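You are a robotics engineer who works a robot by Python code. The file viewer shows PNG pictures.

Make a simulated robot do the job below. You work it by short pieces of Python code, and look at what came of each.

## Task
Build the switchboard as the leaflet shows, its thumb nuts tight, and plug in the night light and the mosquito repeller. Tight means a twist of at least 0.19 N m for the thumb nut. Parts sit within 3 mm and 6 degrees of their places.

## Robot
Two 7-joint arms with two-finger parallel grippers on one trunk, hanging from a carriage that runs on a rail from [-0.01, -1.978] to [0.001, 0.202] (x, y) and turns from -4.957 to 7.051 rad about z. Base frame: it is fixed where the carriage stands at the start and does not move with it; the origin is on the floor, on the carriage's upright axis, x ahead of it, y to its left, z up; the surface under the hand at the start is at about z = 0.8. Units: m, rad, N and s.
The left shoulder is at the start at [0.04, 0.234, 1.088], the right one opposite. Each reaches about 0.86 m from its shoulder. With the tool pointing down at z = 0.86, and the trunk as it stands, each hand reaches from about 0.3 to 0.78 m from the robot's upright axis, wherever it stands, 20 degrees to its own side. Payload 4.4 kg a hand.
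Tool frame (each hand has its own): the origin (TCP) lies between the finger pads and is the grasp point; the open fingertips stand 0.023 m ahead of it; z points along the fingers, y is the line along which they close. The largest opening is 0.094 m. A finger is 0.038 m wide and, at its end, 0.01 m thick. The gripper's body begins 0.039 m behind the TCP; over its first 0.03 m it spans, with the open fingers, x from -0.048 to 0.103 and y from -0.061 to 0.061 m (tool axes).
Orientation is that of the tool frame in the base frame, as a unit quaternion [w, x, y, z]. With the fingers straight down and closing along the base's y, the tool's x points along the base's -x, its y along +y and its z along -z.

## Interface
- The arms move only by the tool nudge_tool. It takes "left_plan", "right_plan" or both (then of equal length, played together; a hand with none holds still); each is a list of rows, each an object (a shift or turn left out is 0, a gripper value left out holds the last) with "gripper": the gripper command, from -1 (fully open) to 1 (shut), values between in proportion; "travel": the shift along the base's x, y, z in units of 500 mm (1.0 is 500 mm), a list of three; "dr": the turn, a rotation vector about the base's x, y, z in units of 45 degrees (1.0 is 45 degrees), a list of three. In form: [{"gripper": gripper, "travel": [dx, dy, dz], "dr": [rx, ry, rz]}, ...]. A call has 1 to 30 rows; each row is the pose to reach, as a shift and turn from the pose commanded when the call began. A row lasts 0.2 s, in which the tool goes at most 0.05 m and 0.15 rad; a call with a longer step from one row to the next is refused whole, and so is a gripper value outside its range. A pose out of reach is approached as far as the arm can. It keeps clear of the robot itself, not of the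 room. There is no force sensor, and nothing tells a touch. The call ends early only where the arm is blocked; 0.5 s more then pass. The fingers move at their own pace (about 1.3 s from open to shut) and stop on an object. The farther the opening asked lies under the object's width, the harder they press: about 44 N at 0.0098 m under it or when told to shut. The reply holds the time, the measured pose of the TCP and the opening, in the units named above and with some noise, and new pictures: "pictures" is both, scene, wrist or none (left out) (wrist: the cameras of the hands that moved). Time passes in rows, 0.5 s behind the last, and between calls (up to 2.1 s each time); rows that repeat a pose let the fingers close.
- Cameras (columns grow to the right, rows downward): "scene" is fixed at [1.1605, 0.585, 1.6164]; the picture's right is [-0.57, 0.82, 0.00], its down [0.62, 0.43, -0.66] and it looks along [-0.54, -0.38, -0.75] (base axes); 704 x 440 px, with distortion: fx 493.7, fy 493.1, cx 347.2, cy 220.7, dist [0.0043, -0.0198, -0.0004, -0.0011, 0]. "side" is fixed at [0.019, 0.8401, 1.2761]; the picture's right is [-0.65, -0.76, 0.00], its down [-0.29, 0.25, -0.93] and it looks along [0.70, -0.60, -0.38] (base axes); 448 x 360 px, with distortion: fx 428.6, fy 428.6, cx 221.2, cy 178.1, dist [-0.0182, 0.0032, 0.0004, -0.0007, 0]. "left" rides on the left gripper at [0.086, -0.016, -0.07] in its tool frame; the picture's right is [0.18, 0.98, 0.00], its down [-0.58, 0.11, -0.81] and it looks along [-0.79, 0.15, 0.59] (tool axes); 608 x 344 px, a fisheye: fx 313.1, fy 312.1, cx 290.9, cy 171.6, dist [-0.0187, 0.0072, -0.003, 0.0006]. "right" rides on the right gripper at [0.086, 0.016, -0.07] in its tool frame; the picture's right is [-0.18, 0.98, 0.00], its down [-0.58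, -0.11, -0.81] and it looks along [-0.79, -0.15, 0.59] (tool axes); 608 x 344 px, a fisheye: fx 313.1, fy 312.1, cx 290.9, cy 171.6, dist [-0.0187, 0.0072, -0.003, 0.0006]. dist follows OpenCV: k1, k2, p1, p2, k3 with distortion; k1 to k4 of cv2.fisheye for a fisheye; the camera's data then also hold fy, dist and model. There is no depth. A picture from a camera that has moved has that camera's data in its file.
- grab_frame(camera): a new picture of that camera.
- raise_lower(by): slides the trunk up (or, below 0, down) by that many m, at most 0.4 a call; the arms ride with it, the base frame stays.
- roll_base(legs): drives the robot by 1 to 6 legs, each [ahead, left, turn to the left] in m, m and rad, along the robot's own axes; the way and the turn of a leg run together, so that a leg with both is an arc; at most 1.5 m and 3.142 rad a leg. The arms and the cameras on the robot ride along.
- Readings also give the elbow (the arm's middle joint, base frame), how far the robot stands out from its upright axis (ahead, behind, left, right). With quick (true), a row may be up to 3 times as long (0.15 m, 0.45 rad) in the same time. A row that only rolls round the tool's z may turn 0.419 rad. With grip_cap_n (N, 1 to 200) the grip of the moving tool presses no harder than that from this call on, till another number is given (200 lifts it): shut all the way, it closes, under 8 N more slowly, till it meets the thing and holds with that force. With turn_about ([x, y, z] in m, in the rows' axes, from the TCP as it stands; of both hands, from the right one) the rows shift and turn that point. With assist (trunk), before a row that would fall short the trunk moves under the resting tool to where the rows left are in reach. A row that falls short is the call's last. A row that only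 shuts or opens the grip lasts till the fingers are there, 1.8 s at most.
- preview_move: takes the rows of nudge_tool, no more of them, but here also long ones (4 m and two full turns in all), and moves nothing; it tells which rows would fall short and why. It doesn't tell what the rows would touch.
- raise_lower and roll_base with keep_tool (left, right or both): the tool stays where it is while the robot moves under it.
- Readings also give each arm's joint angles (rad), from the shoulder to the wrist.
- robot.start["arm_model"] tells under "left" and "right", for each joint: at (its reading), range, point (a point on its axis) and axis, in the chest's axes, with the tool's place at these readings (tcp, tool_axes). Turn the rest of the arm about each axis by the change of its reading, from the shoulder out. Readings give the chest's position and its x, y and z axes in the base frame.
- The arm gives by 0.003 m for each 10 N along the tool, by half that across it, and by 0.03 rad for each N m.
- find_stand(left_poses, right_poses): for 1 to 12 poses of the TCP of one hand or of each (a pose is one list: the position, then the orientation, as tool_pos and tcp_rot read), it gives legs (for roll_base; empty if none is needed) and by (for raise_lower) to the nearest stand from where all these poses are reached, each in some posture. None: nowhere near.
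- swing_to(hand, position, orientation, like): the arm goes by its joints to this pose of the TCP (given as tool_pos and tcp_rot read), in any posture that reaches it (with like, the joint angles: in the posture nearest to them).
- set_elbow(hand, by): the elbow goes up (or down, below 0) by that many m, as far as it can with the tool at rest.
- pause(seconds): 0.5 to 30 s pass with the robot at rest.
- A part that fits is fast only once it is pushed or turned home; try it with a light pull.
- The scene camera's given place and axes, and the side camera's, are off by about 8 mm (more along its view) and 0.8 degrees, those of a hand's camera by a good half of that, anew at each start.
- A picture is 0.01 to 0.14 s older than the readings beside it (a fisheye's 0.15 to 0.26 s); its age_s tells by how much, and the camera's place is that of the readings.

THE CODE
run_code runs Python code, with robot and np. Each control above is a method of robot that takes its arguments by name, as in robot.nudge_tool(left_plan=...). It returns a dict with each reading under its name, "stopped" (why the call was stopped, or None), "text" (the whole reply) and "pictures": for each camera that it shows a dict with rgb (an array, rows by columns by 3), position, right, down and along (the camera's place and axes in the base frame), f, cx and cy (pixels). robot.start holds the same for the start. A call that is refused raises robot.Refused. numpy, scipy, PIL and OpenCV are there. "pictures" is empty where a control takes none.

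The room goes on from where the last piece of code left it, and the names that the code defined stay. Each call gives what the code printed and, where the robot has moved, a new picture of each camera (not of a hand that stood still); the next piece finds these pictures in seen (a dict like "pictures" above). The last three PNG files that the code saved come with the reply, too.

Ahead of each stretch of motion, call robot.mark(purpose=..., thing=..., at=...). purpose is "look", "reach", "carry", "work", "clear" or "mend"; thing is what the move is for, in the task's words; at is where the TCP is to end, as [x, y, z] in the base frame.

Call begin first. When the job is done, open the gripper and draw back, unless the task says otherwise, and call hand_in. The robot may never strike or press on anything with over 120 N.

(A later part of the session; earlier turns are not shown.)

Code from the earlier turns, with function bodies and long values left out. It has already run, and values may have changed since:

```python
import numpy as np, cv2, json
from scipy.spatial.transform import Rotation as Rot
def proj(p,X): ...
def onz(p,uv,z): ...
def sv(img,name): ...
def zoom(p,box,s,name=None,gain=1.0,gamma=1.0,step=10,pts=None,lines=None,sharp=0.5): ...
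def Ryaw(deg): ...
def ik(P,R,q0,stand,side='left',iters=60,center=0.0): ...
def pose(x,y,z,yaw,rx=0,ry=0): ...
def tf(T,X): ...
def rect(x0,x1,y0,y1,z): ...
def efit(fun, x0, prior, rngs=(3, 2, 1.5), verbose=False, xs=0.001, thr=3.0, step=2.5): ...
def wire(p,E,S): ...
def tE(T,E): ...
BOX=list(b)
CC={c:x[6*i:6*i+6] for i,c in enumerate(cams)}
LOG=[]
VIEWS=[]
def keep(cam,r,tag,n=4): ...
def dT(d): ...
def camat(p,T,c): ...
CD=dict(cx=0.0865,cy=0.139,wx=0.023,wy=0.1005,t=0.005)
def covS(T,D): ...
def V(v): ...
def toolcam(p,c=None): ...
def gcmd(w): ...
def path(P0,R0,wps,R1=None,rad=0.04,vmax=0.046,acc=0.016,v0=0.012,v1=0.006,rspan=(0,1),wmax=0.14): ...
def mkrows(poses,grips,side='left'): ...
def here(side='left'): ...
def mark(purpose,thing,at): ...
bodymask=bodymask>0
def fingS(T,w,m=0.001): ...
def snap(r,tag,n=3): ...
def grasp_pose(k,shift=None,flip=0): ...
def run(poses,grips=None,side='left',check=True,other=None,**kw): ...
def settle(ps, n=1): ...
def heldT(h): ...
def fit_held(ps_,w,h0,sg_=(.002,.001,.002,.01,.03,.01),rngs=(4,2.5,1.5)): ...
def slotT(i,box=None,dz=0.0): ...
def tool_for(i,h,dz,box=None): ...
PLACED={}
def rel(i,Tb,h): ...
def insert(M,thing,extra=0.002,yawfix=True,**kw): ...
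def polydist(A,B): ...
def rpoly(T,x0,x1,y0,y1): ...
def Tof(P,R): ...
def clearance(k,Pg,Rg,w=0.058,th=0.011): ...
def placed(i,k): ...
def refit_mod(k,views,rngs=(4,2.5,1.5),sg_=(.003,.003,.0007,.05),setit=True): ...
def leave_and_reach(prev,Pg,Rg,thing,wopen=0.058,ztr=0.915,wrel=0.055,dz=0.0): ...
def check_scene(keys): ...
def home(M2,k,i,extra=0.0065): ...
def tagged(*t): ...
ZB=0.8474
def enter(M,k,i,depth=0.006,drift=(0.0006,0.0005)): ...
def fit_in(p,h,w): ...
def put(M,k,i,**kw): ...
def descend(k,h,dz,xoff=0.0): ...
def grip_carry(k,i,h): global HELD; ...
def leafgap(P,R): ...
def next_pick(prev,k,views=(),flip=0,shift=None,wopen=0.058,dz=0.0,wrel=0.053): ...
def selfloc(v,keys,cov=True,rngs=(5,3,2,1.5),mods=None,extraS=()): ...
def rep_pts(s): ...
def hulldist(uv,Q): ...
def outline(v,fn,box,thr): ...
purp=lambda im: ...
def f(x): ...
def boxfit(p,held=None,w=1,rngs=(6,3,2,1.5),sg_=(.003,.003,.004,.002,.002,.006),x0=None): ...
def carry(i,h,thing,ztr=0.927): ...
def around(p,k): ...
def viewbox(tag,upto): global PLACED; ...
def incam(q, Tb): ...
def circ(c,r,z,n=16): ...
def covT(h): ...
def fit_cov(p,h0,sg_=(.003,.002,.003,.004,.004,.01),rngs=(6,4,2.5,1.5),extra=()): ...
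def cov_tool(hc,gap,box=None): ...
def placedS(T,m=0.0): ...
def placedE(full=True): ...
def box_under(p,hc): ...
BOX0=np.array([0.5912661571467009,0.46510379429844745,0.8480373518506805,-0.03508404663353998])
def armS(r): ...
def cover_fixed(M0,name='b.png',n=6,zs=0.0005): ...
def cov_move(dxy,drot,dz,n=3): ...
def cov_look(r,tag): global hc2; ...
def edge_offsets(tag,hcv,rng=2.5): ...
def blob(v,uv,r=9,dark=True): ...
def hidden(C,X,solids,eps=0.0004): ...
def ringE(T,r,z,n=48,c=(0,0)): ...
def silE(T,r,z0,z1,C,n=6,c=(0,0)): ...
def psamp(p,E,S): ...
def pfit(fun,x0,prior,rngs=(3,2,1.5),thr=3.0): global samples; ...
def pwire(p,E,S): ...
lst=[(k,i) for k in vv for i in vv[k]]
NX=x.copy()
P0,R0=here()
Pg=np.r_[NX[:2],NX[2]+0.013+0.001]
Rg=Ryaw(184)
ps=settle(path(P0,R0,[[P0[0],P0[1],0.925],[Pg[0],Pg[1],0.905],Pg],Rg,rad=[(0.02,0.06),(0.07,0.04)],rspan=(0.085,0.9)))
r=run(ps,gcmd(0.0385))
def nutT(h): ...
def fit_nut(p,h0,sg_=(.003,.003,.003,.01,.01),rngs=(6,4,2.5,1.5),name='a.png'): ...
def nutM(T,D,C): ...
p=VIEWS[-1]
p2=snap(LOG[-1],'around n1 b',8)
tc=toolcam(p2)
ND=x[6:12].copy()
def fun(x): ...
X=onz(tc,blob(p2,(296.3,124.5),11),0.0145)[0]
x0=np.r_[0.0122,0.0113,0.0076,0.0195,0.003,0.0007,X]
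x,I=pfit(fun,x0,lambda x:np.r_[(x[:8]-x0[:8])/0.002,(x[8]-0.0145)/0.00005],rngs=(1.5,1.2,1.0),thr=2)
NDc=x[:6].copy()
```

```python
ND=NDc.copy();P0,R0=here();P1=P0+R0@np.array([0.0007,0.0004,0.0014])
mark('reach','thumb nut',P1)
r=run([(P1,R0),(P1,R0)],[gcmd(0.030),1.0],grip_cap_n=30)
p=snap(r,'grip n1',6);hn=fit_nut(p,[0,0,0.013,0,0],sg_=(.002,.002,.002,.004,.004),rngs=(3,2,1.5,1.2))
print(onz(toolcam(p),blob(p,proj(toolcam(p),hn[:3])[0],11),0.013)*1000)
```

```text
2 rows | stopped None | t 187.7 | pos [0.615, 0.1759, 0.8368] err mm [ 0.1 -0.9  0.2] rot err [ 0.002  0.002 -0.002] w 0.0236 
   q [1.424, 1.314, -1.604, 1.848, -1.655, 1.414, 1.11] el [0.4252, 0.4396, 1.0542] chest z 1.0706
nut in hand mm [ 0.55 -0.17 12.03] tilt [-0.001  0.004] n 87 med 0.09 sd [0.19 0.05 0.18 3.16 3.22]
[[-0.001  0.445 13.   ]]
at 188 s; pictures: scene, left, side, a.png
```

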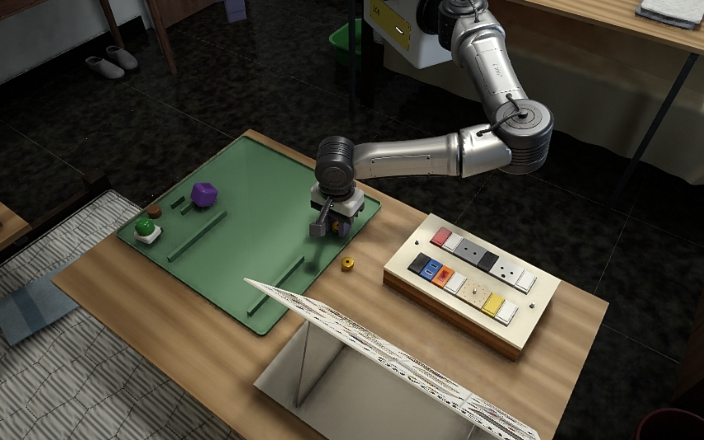

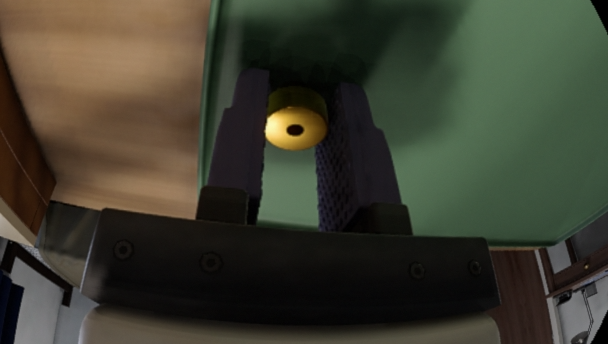

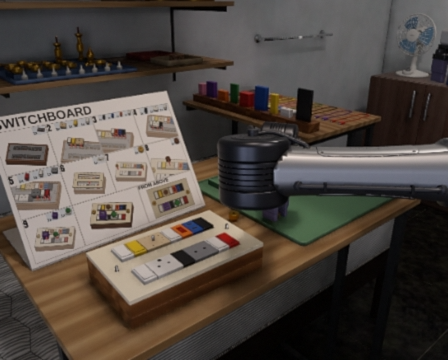

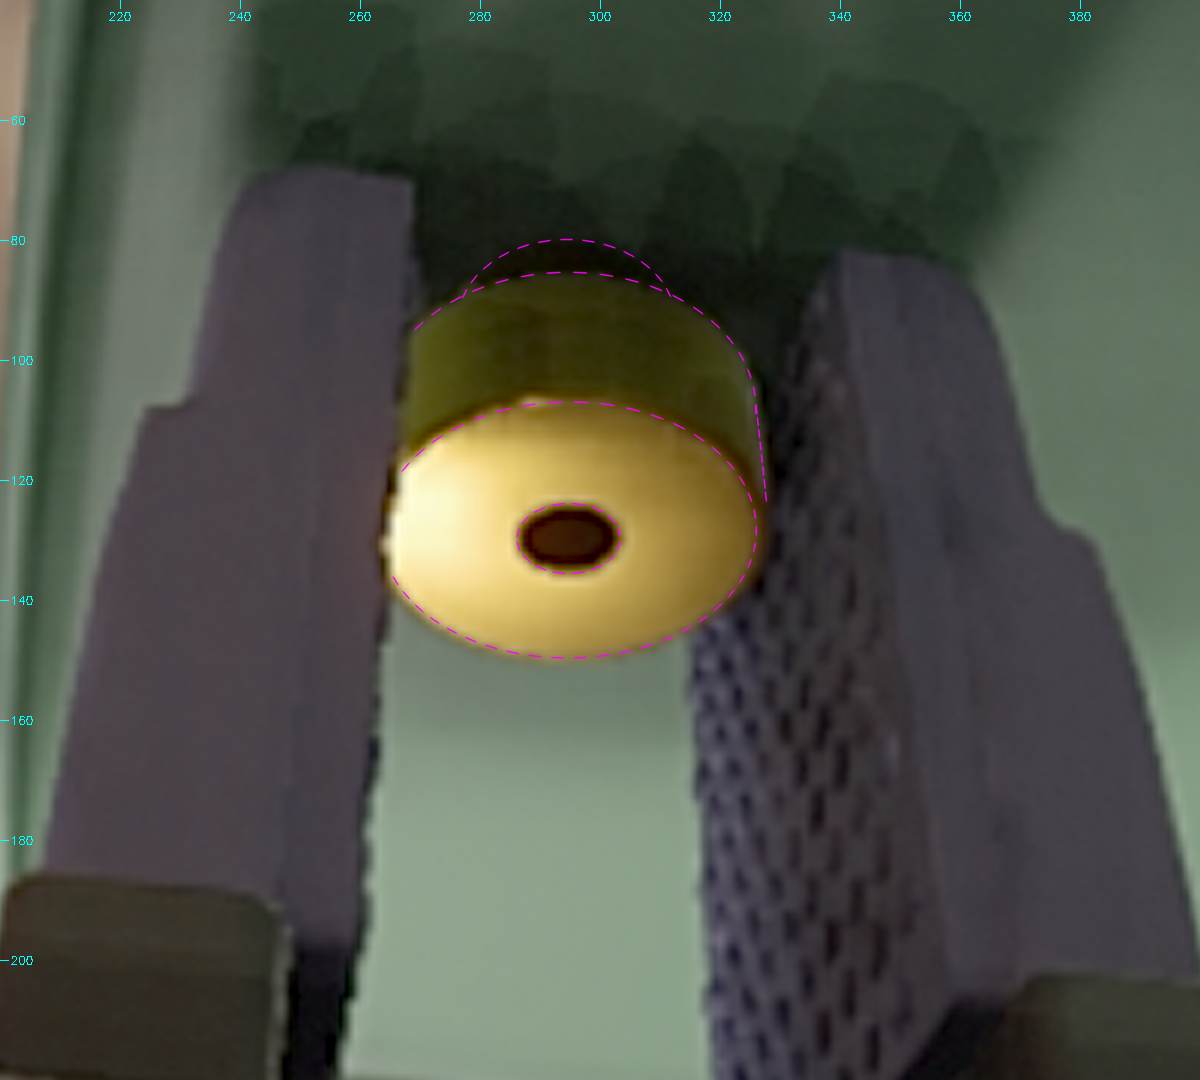

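```python
hn=np.array([0.0003,-0.0001,0.0124,0,0])
SB=tf(pose(*BOX),np.array([0,0.118,0.017]));SA_=tf(pose(*BOX),np.array([0,-0.118,0.017]));print(SB,SA_)
c=[]
for i,v in enumerate(VIEWS):
    if v['cam']!='left' or 'T' not in v: continue
    C=V(v)
    for k,N in (('A',SA_),('B',SB)):
        uv=proj(C,N)[0];d=np.linalg.norm(N-C['position'])
        if 15<uv[0]<593 and 14<uv[1]<330 and d<0.26 and (N-C['position'])@C['along']>0 and not bodymask[int(uv[1]),int(uv[0])] and not hidden(C['position'],N[None],fingS(v['T'],v['w']))[0]:
            c.append((k,round(d,3),i,v['tag'],uv.round(0)))
c.sort(key=lambda t:(t[0],t[1]))
for t in c: print(t)
ims=[]
for k in('A','B'):
    row=[]
    for t in [t for t in c if t[0]==k][:14]:
        u,w=t[4];im=zoom(VIEWS[t[2]],(u-20,w-28,u+20,w+12),6,gamma=0.7,step=10);cv2.putText(im,str(t[2])+t[3],(20,230),0,0.5,(255,255,0),1);row.append(im)
    while len(row)<14: row.append(np.zeros((240,240,3),np.uint8))
    ims+=[np.hstack(row[:7]),np.hstack(row[7:])]
sv(np.vstack(ims),'a.png')
```

```text
[0.5956 0.5832 0.865 ] [0.5874 0.3474 0.865 ]
('A', np.float64(0.099), 75, 'home slot12', array([185.,  75.]))
('A', np.float64(0.102), 37, 'home slot5', array([453.,  54.]))
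('A', np.float64(0.112), 42, 'home slot6', array([420., 107.]))
('A', np.float64(0.113), 74, 'enter slot12', array([196.,  44.]))
('A', np.float64(0.116), 36, 'enter slot5', array([434.,  28.]))
('A', np.float64(0.124), 41, 'enter slot6', array([408.,  79.]))
('A', np.float64(0.126), 73, 'hover slot12', array([203.,  31.]))
('A', np.float64(0.135), 40, 'hover slot6', array([398.,  61.]))
('B', np.float64(0.205), 79, 'hover cover', array([264., 215.]))
('B', np.float64(0.206), 20, 'enter slot2', array([328., 221.]))
('B', np.float64(0.213), 19, 'hover slot2', array([325., 200.]))
at 188 s; pictures: a.png
```

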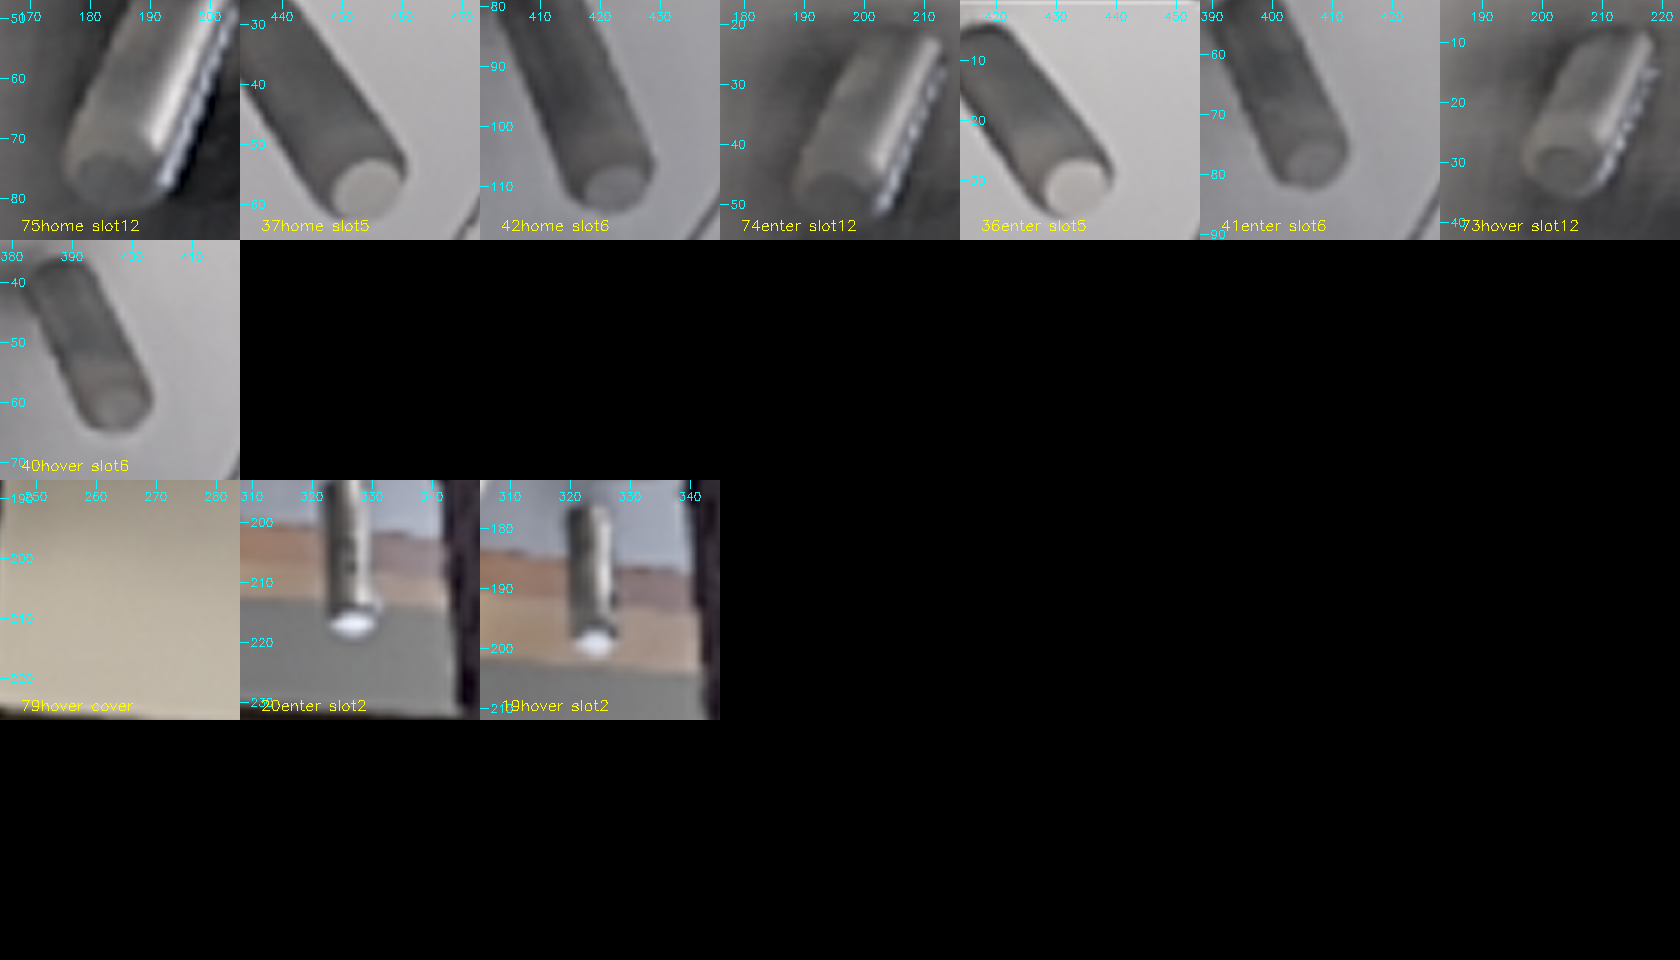

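```python
def studM(T,S_,C,z0=0.0):
    x_,y_,h_,r__,ch=S_;Ts=T@pose(x_,y_,h_,0)
    E=np.concatenate([ringE(Ts,r__-ch,0,12),silE(Ts,r__,z0-h_,-ch,C,8)]+([ringE(Ts,r__,-h_,12)] if z0==0 else []))
    return E,[(Ts,r__,-h_,-ch)]
PL=dict(PLACED);Cs_=[]
for i,n_ in((75,12),(74,12),(73,12),(37,5),(36,5),(42,6),(41,6),(40,6)):
    v=VIEWS[i];PLACED={k:PL[k] for k in range(n_)}
    hh=[0,0,0.0165 if 'HELD' else 0]
    T0=np.linalg.inv(v['T'])@pose(*BOX)
    blk=[(np.eye(4),(-0.016,-0.024,0.005),(0.016,0.024,0.05))]
    _f=fingS;fingS=lambda T,w,m=0.001:_f(T,w,m)+blk
    try: Tb,_=boxfit(v,None,rngs=(6,4,3,2,1.5))
    finally: fingS=_f
    Cs_.append(camat(v,np.linalg.inv(Tb),CC['left']))
PLACED=PL
def fun(x): return [(c,*studM(np.eye(4),x,c['position'])) for c in Cs_]
x0=np.array([0,-0.118,0.017,0.0028,0.0005]);x,I=pfit(fun,x0,lambda x:(x-x0)/0.002,rngs=(3,2,1.5,1.2),thr=2);print(x*1000,I['n'],I['med'],I['sd']*1000)
ims=[]
for c,E,S in fun(x):
    u,w=proj(c,E.mean((0,1)))[0];ims.append(zoom(c,(int(u)-32,int(w)-36,int(u)+32,int(w)+28),6,gamma=0.7,step=0,lines=pwire(c,E,S)))
sv(np.vstack([np.hstack(ims[:4]),np.hstack(ims[4:])]),'a.png');STUD=x.copy()
```

```text
box d mm [-0.5  -0.8   0.44] rad [ 0.0017 -0.0013  0.0016] n 402 med 0.29 sd [0.02 0.05 0.04 0.56 0.55 0.47]
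box d mm [-0.98 -0.23 -0.67] rad [ 0.0006 -0.0019  0.0006] n 425 med 0.4 sd [0.03 0.06 0.06 0.64 0.59 0.47]
box d mm [-1.29 -0.83  1.  ] rad [-0.0026  0.0038  0.0007] n 495 med 0.27 sd [0.06 0.06 0.06 0.57 0.49 0.43]
box d mm [-0.41  0.46  0.68] rad [-0.0009 -0.0008  0.0027] n 460 med 0.27 sd [0.04 0.03 0.05 0.55 0.5  0.41]
box d mm [-0.29 -0.62 -0.5 ] rad [ 0.0001 -0.0013  0.0037] n 391 med 0.2 sd [0.04 0.05 0.06 0.61 0.53 0.41]
box d mm [ 0.21  1.13 -0.72] rad [ 0.0053 -0.0013  0.0047] n 386 med 0.27 sd [0.04 0.06 0.07 0.65 0.67 0.52]
box d mm [ 0.35 -0.59  0.92] rad [ 0.0031 -0.0051  0.0012] n 375 med 0.27 sd [0.04 0.07 0.08 0.69 0.67 0.49]
box d mm [-0.33  0.65  1.5 ] rad [ 0.0024 -0.0013  0.0018] n 365 med 0.25 sd [0.05 0.08 0.08 0.8  0.67 0.5 ]
[  -0.3006 -117.4553   16.2058    3.0243    0.0195] 260 0.32795002219248814 [0.016  0.0197 0.0575 0.0139 0.0298]
at 188 s; pictures: a.png
```

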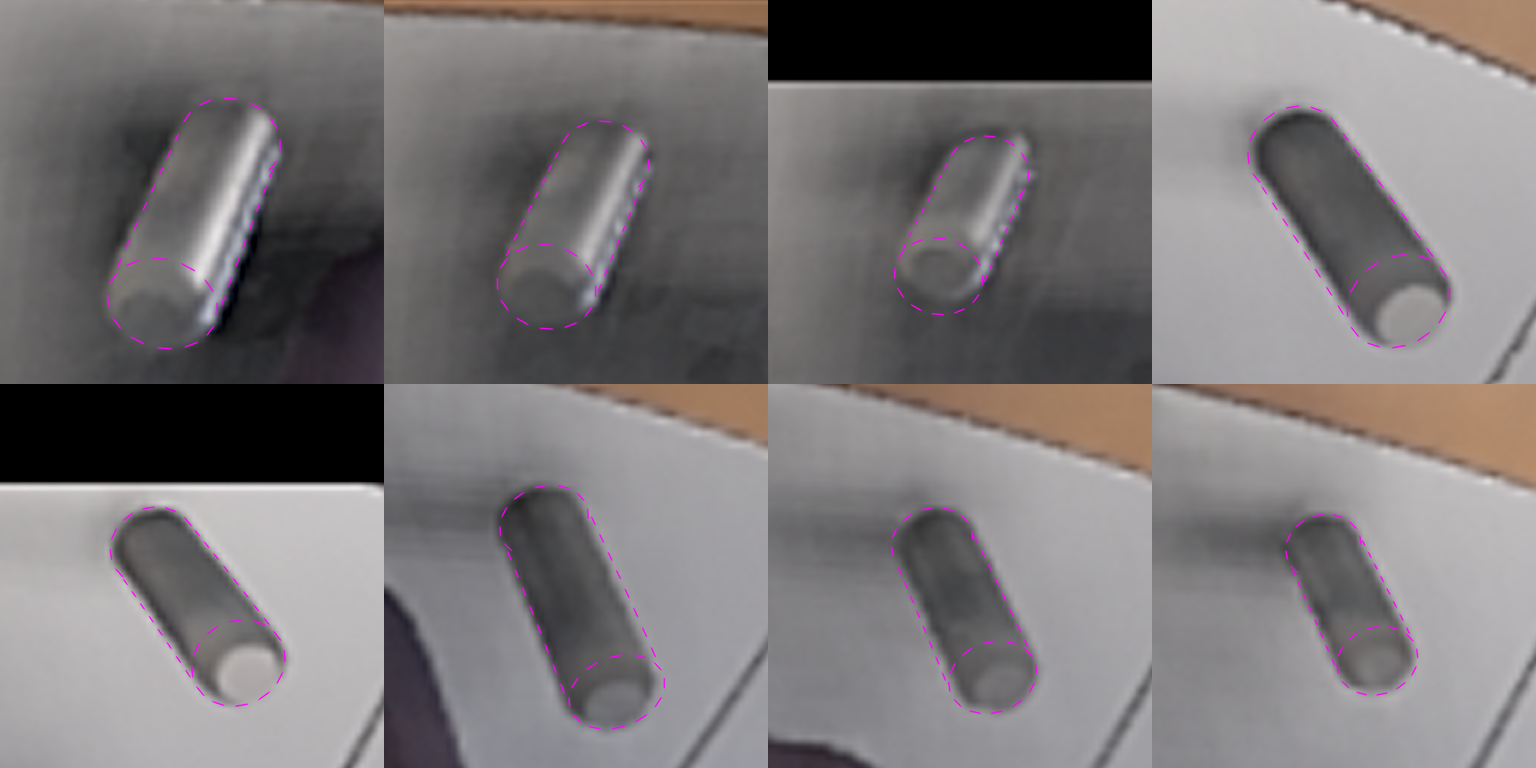

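```python
x0=np.array([0,-0.1175,0.0173,0.0029,0.0009]);x,I=pfit(fun,x0,lambda x:(x-x0)/0.002,rngs=(1.5,1.2),thr=2);print(x*1000,I['n'],I['med']);STUD=x.copy()
SB=tf(pose(BOX[0],BOX[1],ZB,BOX[3]),np.array([0,0.1177,0.0173]));SA_=tf(pose(BOX[0],BOX[1],ZB,BOX[3]),np.array([0,-0.1177,0.0173]))
q=np.array(LOG[-1]['left_joint angles']);st=(0.0,-0.501,1.068)
P0,R0=here();Ph=SB+[0,0,0.0325+0.015]
for yw in (320,326,332):
    qq=q.copy()
    for f in np.linspace(0,1,15): qq,e,el=ik(P0+(Ph-P0)*f,Ryaw(184+(yw-184)*f),qq,st)
    print(yw,qq.round(2),e.round(4),el.round(2))
Rg=Ryaw(326)
ps=settle(path(P0,R0,[[P0[0],P0[1],0.935],[Ph[0],Ph[1],0.93],Ph],Rg,rad=[(0.07,0.09),(0.06,0.016)],rspan=(0.02,0.97)))
print(len(ps),min(leafgap(*p).min() for p in ps));print(np.array([np.r_[p[0],np.degrees(Rot.from_matrix(p[1]@R0.T).magnitude())] for p in ps]).round(3))
print(robot.preview_move(left_plan=mkrows(ps,[1.0]*len(ps)))['text'])
```

```text
[  -0.3267 -117.4775   17.6468    3.0002    1.0733] 266 0.3075508467911997
320 [ 1.49  1.82 -1.5   1.29 -1.55  1.56  2.41] 0.0 [0.27 0.54 1.08]
326 [ 1.49  1.82 -1.5   1.29 -1.55  1.56  2.52] 0.0 [0.27 0.54 1.08]
332 [ 1.48  1.82 -1.5   1.29 -1.55  1.56  2.62] 0.0 [0.27 0.54 1.08]
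22 0.1056
[[  0.615   0.177   0.856   1.584]
 [  0.615   0.18    0.889   8.317]
 [  0.614   0.196   0.914  16.13 ]
 [  0.613   0.218   0.927  23.944]
 [  0.612   0.242   0.933  31.757]
 [  0.611   0.264   0.934  39.571]
 [  0.61    0.285   0.934  47.384]
 [  0.609   0.306   0.933  55.198]
 [  0.608   0.327   0.933  63.011]
 [  0.607   0.347   0.933  70.825]
 [  0.606   0.367   0.933  78.638]
 [  0.605   0.387   0.932  86.452]
 [  0.604   0.408   0.932  94.265]
 [  0.603   0.43    0.932 102.079]
 [  0.602   0.452   0.932 109.892]
 [  0.601   0.476   0.931 117.706]
 [  0.599   0.502   0.931 125.519]
 [  0.598   0.532   0.931 133.333]
 [  0.597   0.561   0.928 139.371]
 [  0.596   0.579   0.921 142.   ]
 [  0.596   0.582   0.913 142.   ]
 [  0.596   0.583   0.912 142.   ]]
every row is in reach
at 188 s; pictures: scene, side
```

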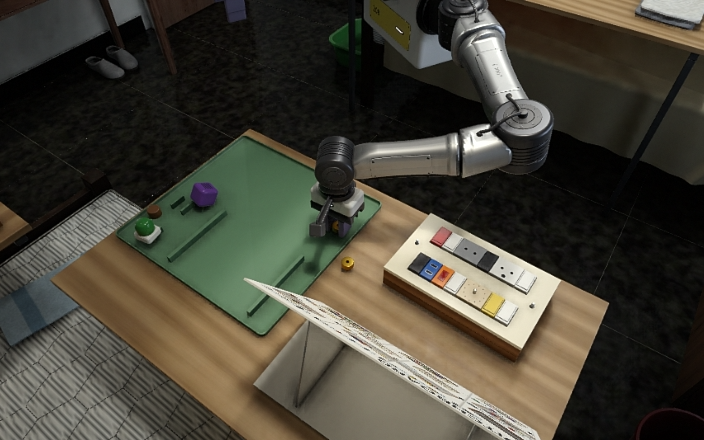

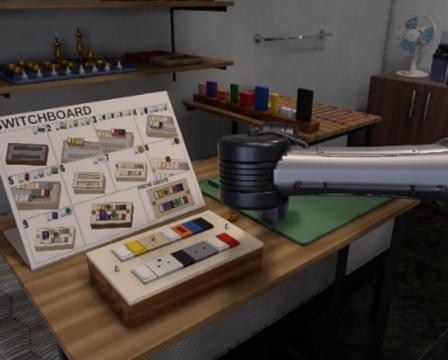

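```python
Rg=Ryaw(335)
ps=settle(path(P0,R0,[[P0[0],P0[1],0.935],[Ph[0],Ph[1],0.93],Ph],Rg,rad=[(0.07,0.09),(0.06,0.016)],rspan=(0.02,0.97)))
mark('carry','thumb nut',Ph);r=run(ps,1.0)
p=snap(r,'hover studB',6);hn=fit_nut(p,hn,sg_=(.001,.001,.001,.004,.004),rngs=(2,1.5,1.2),name=None)
zoom(p,(0,0,608,260),2.6,'a.png',gamma=0.7,step=20)
```

```text
23 rows | stopped None | t 192.6 | pos [0.5956, 0.5835, 0.9134] err mm [-0.   0.6  1.2] rot err [ 0.002 -0.002 -0.003] w 0.0236 
   q [1.391, 1.822, -1.442, 1.286, -1.517, 1.538, 2.669] el [0.2698, 0.5433, 1.085] chest z 1.0684
nut in hand mm [ 0.23 -0.13 12.24] tilt [-0. -0.] n 89 med 0.1 sd [0.13 0.04 0.13 2.94 2.66]
at 193 s; pictures: scene, left, side, a.png
```

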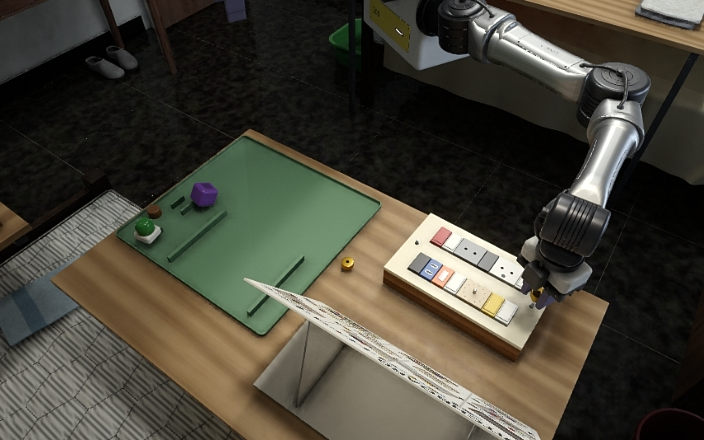

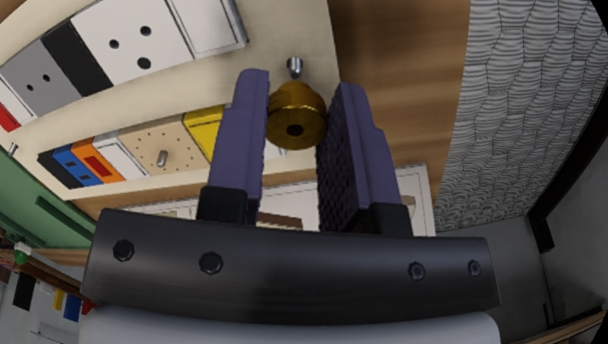

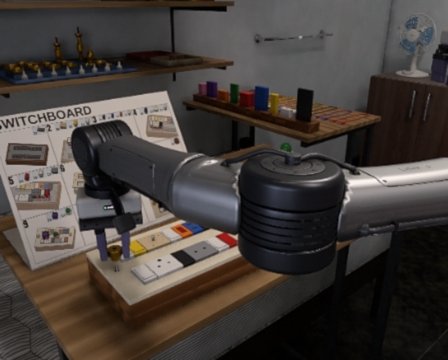

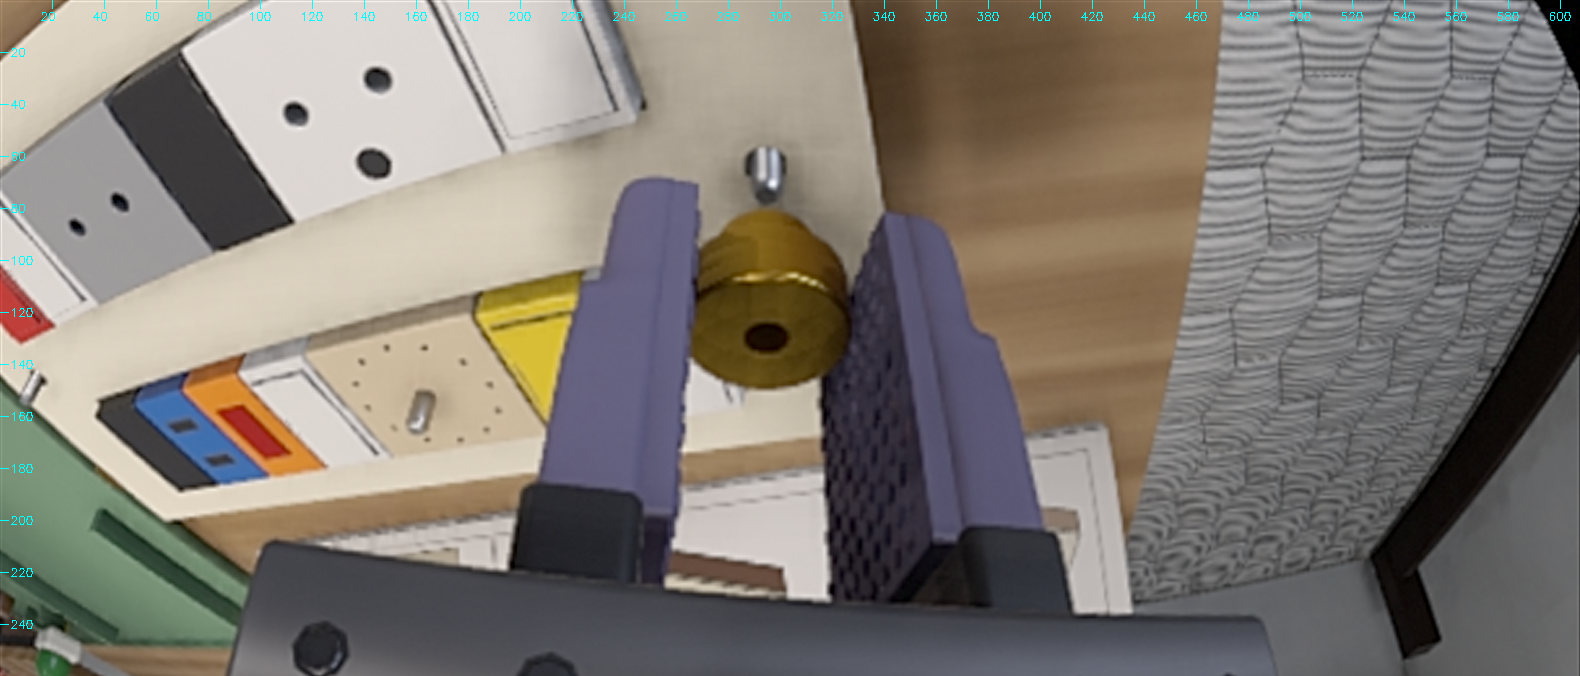

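```python
COVB=pose(0.0005,-0.0003,0.007,-0.0015)
def boardE():
    return np.concatenate([placedE(),tE(COVB,rect(-CD['cx'],CD['cx'],-CD['cy'],CD['cy'],0))])
def boardS(T): return placedS(T)+[(T@COVB,(-CD['cx'],-CD['cy'],-0.007),(CD['cx'],CD['cy'],0))]
BEXTRA=[]
def boardfit(p,extra=(),rngs=(5,3,2,1.5),quiet=False):
    T0=np.linalg.inv(p['T'])@pose(*BOX);tc=toolcam(p);Eb=boardE()
    def fun(x):
        T=dT(x)@T0;return [(tc,tE(T,Eb),boardS(T)+fingS(np.eye(4),p['w'],0.002)+list(extra)+[(T@s[0],)+tuple(s[1:]) for s in BEXTRA])]
    x,I=efit(fun,np.zeros(6),lambda x:x/np.array([.003,.003,.003,.003,.003,.01]),rngs=rngs,step=2.5)
    if not quiet: print('board d mm',(x[:3]*1000).round(2),'rad',x[3:].round(4),'n',I['n'],'med',round(I['med'],2),'sd',(I['sd']*1000).round(2))
    return dT(x)@T0,fun(x)[0]
def grow(S,m=0.001): return [(s[0],s[1]+m,s[2]-m,s[3]+m) if len(s)==4 else (s[0],np.array(s[1])-m,np.array(s[2])+m) for s in S]
def stud_look(p,sy):
    tc=toolcam(p);Sn=nutM(nutT(hn),ND,tc['position'])[1];Tb,L=boardfit(p,grow(Sn))
    def fun(x):
        E,S=studM(Tb,np.r_[x,STUD[2:]],tc['position'],0.007);return [(tc,E,S+Sn)]
    x0=np.array([0,sy*0.1176]);x,I=pfit(fun,x0,lambda x:(x-x0)/0.001,rngs=(2.5,1.5,1.2),thr=2)
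    top=tf(Tb,np.r_[x,STUD[2]]);bot=tf(nutT(hn),np.array([0,0,-0.02]));down=-Tb[:3,2]
    d=top-bot;gap=d@down;e=d-gap*down
    print('stud in box',(x*1000).round(2),'n',I['n'],'| stud top in tool',(top*1000).round(2),'gap',round(gap*1000,2),'lateral (tool)',(e*1000).round(2),'base',(here()[1]@e*1000).round(2),'down in tool',down.round(4))
    zoom(p,(0,0,400,210),4,'a.png',gamma=0.7,step=20,lines=wire(*L)+pwire(*fun(x)[0]));return Tb,e,gap
def nut_fixed(Xn,sy,name='b.png',stud=True):
    ims=[];res=[]
    for cam in('scene','side'):
        v=keep(cam,LOG[-1],'nut '+cam,8);C=V(v);Tb0=pose(*BOX0);Tt=Tof(*here());Sf=fingS(Tt,LOG[-1]['left_width'],0.001)+[(Tt,(-0.05,-0.063,-0.16),(0.05,0.063,-0.03))]
        def fun(x):
            E,S=nutM(pose(*(Xn+C['right']*x[0]+C['down']*x[1]),0),ND,C['position']);return [(C,E,S+Sf)]
        x,I=pfit(fun,np.zeros(2),lambda x:x/0.003,rngs=(1.5,1.2,1),thr=2);Ln=fun(x)[0]
        u=proj(C,Xn-[0,0,0.02])[0];Ls=[]
        if stud:
            Ts=Tb0;E,S=studM(Ts,np.r_[0,sy*0.1176,STUD[2:]],C['position'],0.007);Ls=pwire(C,E,S+Ln[2])
        print(cam,'nut shift right,down mm',(x*1000).round(2),'n',I['n'])
        ims.append(zoom(v,(int(u[0])-20,int(u[1])-22,int(u[0])+20,int(u[1])+18),20,gamma=0.7,step=10,lines=pwire(*Ln)+Ls))
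    sv(np.hstack(ims),name)
Tb,e,gap=stud_look(p,1)
nut_fixed(tf(pose(*BOX0)@np.linalg.inv(Tb),hn[:3]),1)
```

```text
board d mm [-1.02  0.05 -1.51] rad [-0.008   0.0028 -0.0023] n 712 med 0.25 sd [0.05 0.03 0.06 0.37 0.4  0.36]
stud in box [ -1.28 117.54] n 21 | stud top in tool [ 0.65 -0.81 46.58] gap 14.34 lateral (tool) [ 0.35 -0.77  0.  ] base [-0.64 -0.55 -0.  ] down in tool [0.0053 0.0059 1.    ]
scene nut shift right,down mm [-1.05 -0.21] n 4
side nut shift right,down mm [ 0.3  -0.14] n 101
at 193 s; pictures: a.png, b.png
```

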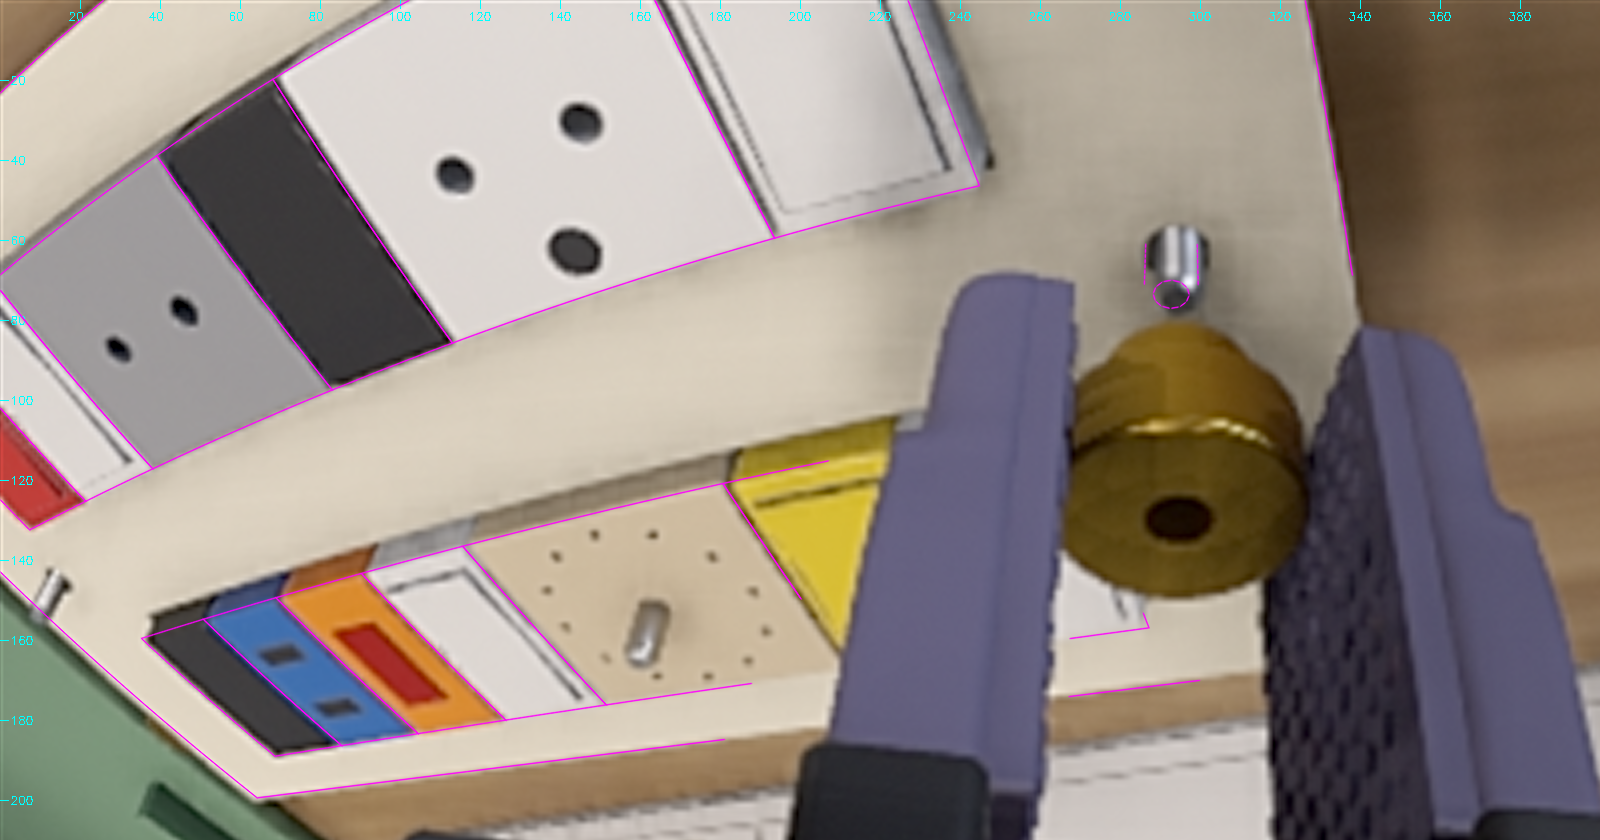

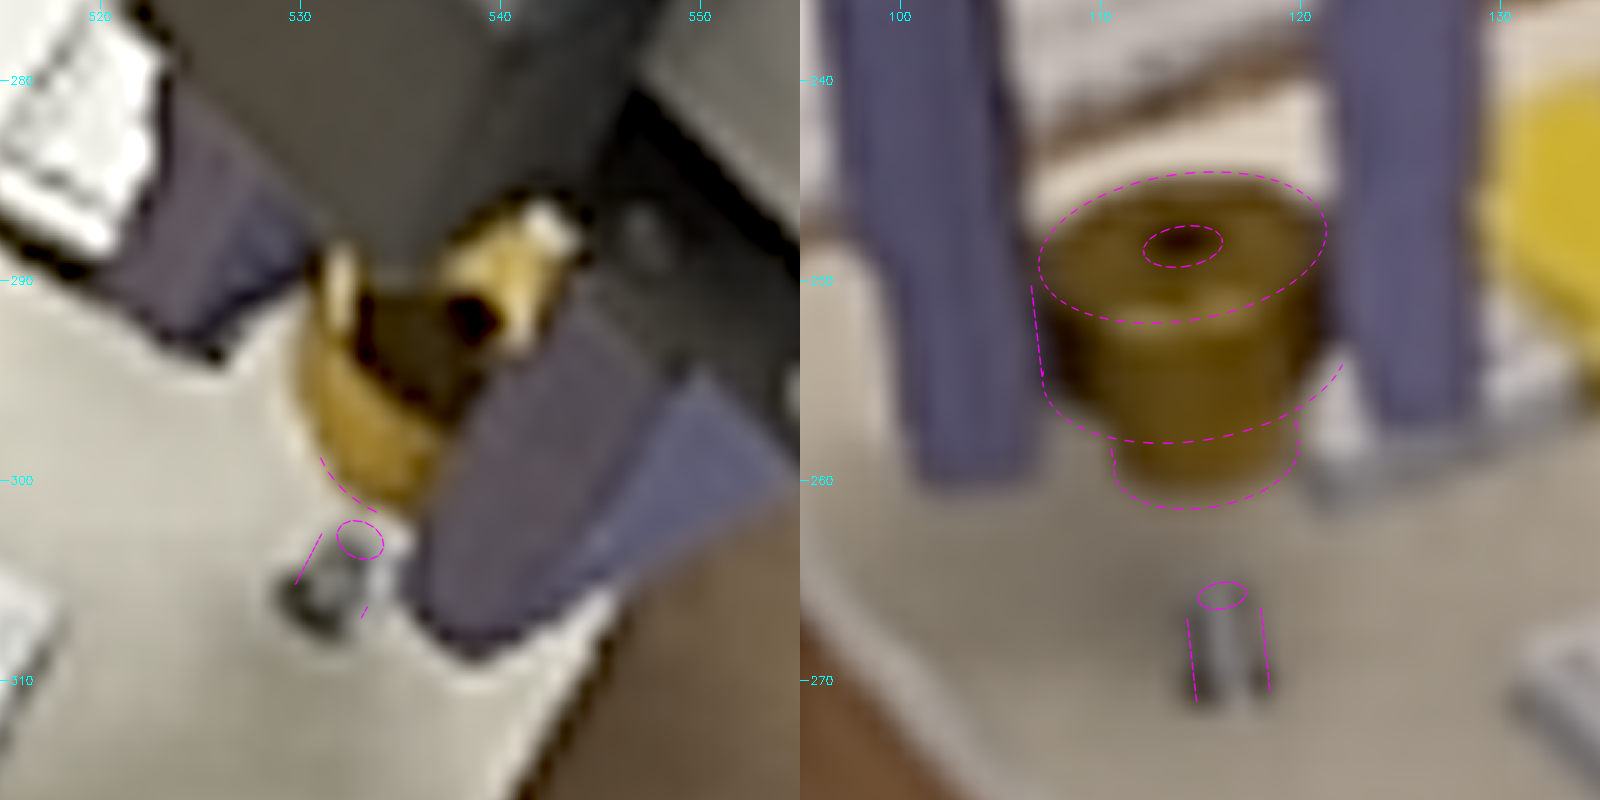

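```python
tc=toolcam(p);E,S=studM(Tb,np.r_[0,0.1176,STUD[2:]],tc['position'],0.007)
Eh=ringE(Tb@COVB@pose(0,0.1176,0,0),0.0036,0,20)
a=zoom(p,(272,45,318,95),18,gamma=0.7,step=10,lines=pwire(tc,E,S)+pwire(tc,Eh,S),sharp=0.2);b=zoom(p,(272,45,318,95),18,gamma=0.7,step=10,sharp=0.2)
sv(np.hstack([a,b]),'a.png')
top=tf(Tb,np.r_[0,0.1176,STUD[2]]);print(top*1000,proj(tc,top),hn)
```

```text
[-0.4979 -0.2494 46.5843] [[293.4407  75.6619]] [ 0.0002 -0.0001  0.0122 -0.0001 -0.0002]
at 193 s; pictures: a.png
```

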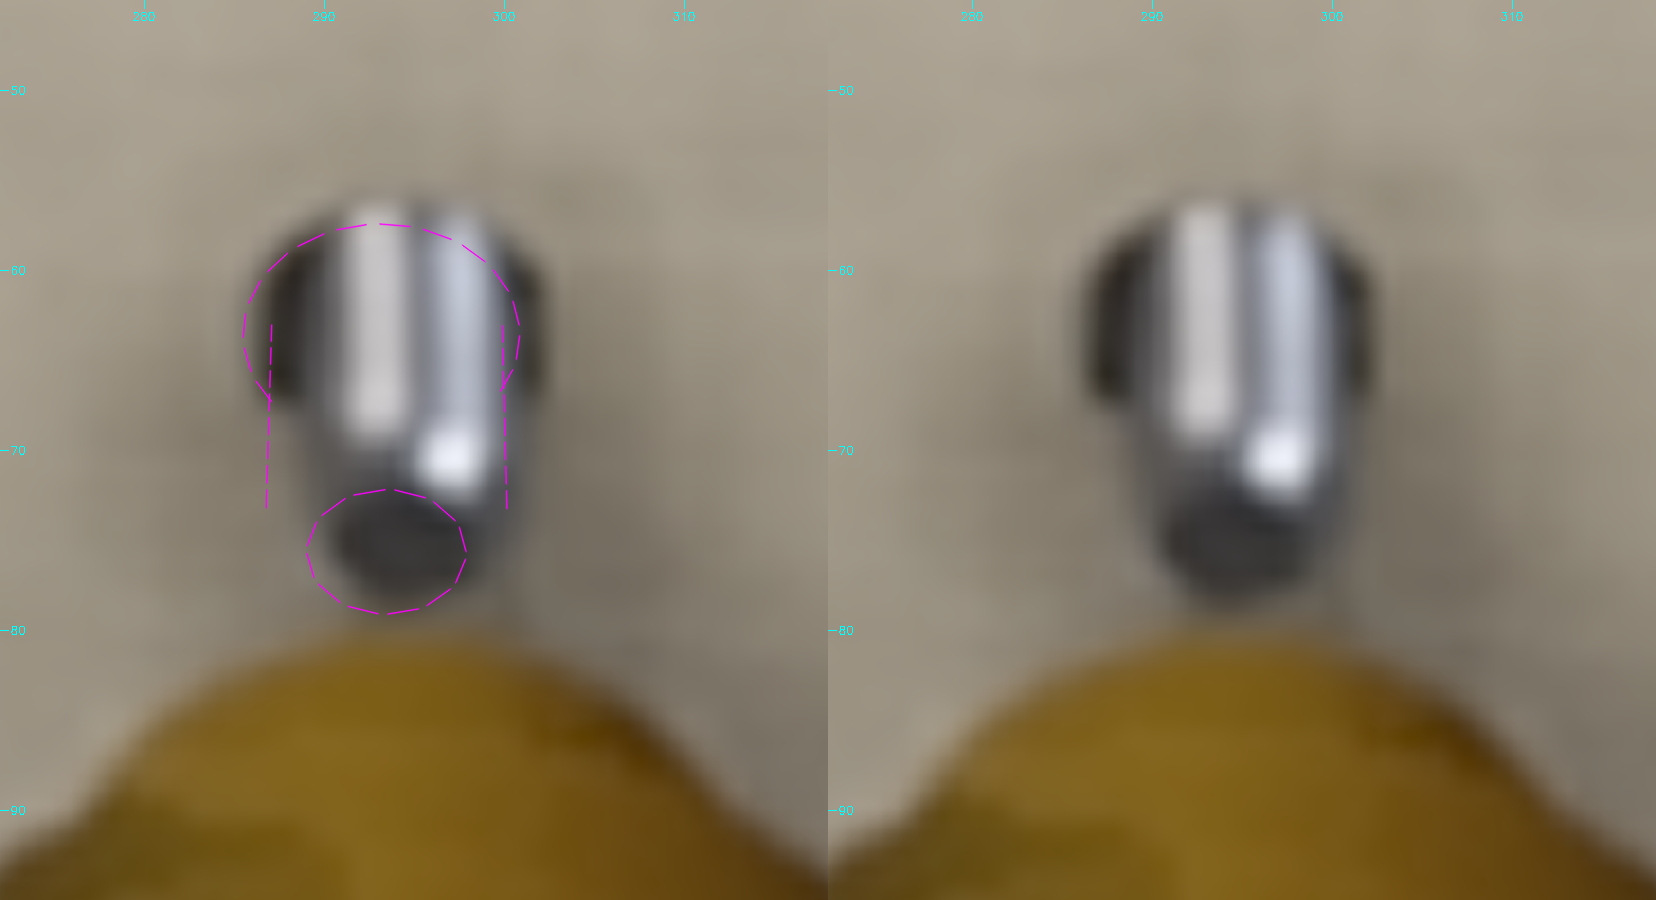

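```python
P0,R0=here();P1=P0+R0@np.array([-0.0003,0.0003,0]);P1[2]=P0[2]-0.0143-0.004
ps=[(np.r_[P1[:2],P0[2]-d],R0) for d in (0.006,0.0115,0.0145,0.0168,0.0183,0.0183)]
mark('carry','thumb nut',P1);r=run(ps,1.0)
def nut_state(r,tag,sy,n=5,pic=True):
    global hn
    p=snap(r,tag,n);hn=fit_nut(p,hn,sg_=(.002,.002,.002,.02,.02),rngs=(3,2,1.5,1.2),name=None)
    tc=toolcam(p);En,Sn=nutM(nutT(hn),ND,tc['position']);Tb,L=boardfit(p,grow(Sn))
    M=np.linalg.inv(Tb)@nutT(hn);X=M[:3,3];print('nut top in box mm',(X*1000).round(2),'-> gap under hub',round((X[2]-0.027)*1000,2),'| TCP in box',(np.linalg.inv(Tb)[:3,3]*1000).round(2),'hand yaw in box',round(np.arctan2(*(-np.linalg.inv(Tb)[[1,0],0])),4))
    if pic: zoom(p,(150,0,450,210),5,'a.png',gamma=0.7,step=20,lines=wire(*L)+pwire(tc,En,Sn+fingS(np.eye(4),p['w'])))
    return Tb,X
Tb,X=nut_state(r,'nut on B',1)
nut_fixed(tf(pose(*BOX0),X),1,stud=False)
```

```text
6 rows | stopped None | t 193.9 | pos [0.596, 0.5838, 0.894] err mm [-0.   0.7  0.1] rot err [ 0.002 -0.    -0.003] w 0.0236 
   q [1.375, 1.817, -1.485, 1.285, -1.496, 1.482, 2.667] el [0.2714, 0.5372, 1.0802] chest z 1.0684
nut in hand mm [ 0.31 -0.15 12.21] tilt [-0.    -0.004] n 94 med 0.11 sd [0.16 0.05 0.16 5.48 4.01]
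board d mm [-1.1  -0.25  0.88] rad [-0.0034  0.0005  0.0019] n 676 med 0.22 sd [0.05 0.02 0.06 0.36 0.4  0.37]
nut top in box mm [ -0.86 118.62  35.41] -> gap under hub 8.41 | TCP in box [ -0.51 118.67  47.62] hand yaw in box -0.4035
scene nut shift right,down mm [0. 0.] n 0
side nut shift right,down mm [0.33 0.23] n 99
at 194 s; pictures: scene, left, side, a.png, b.png
```

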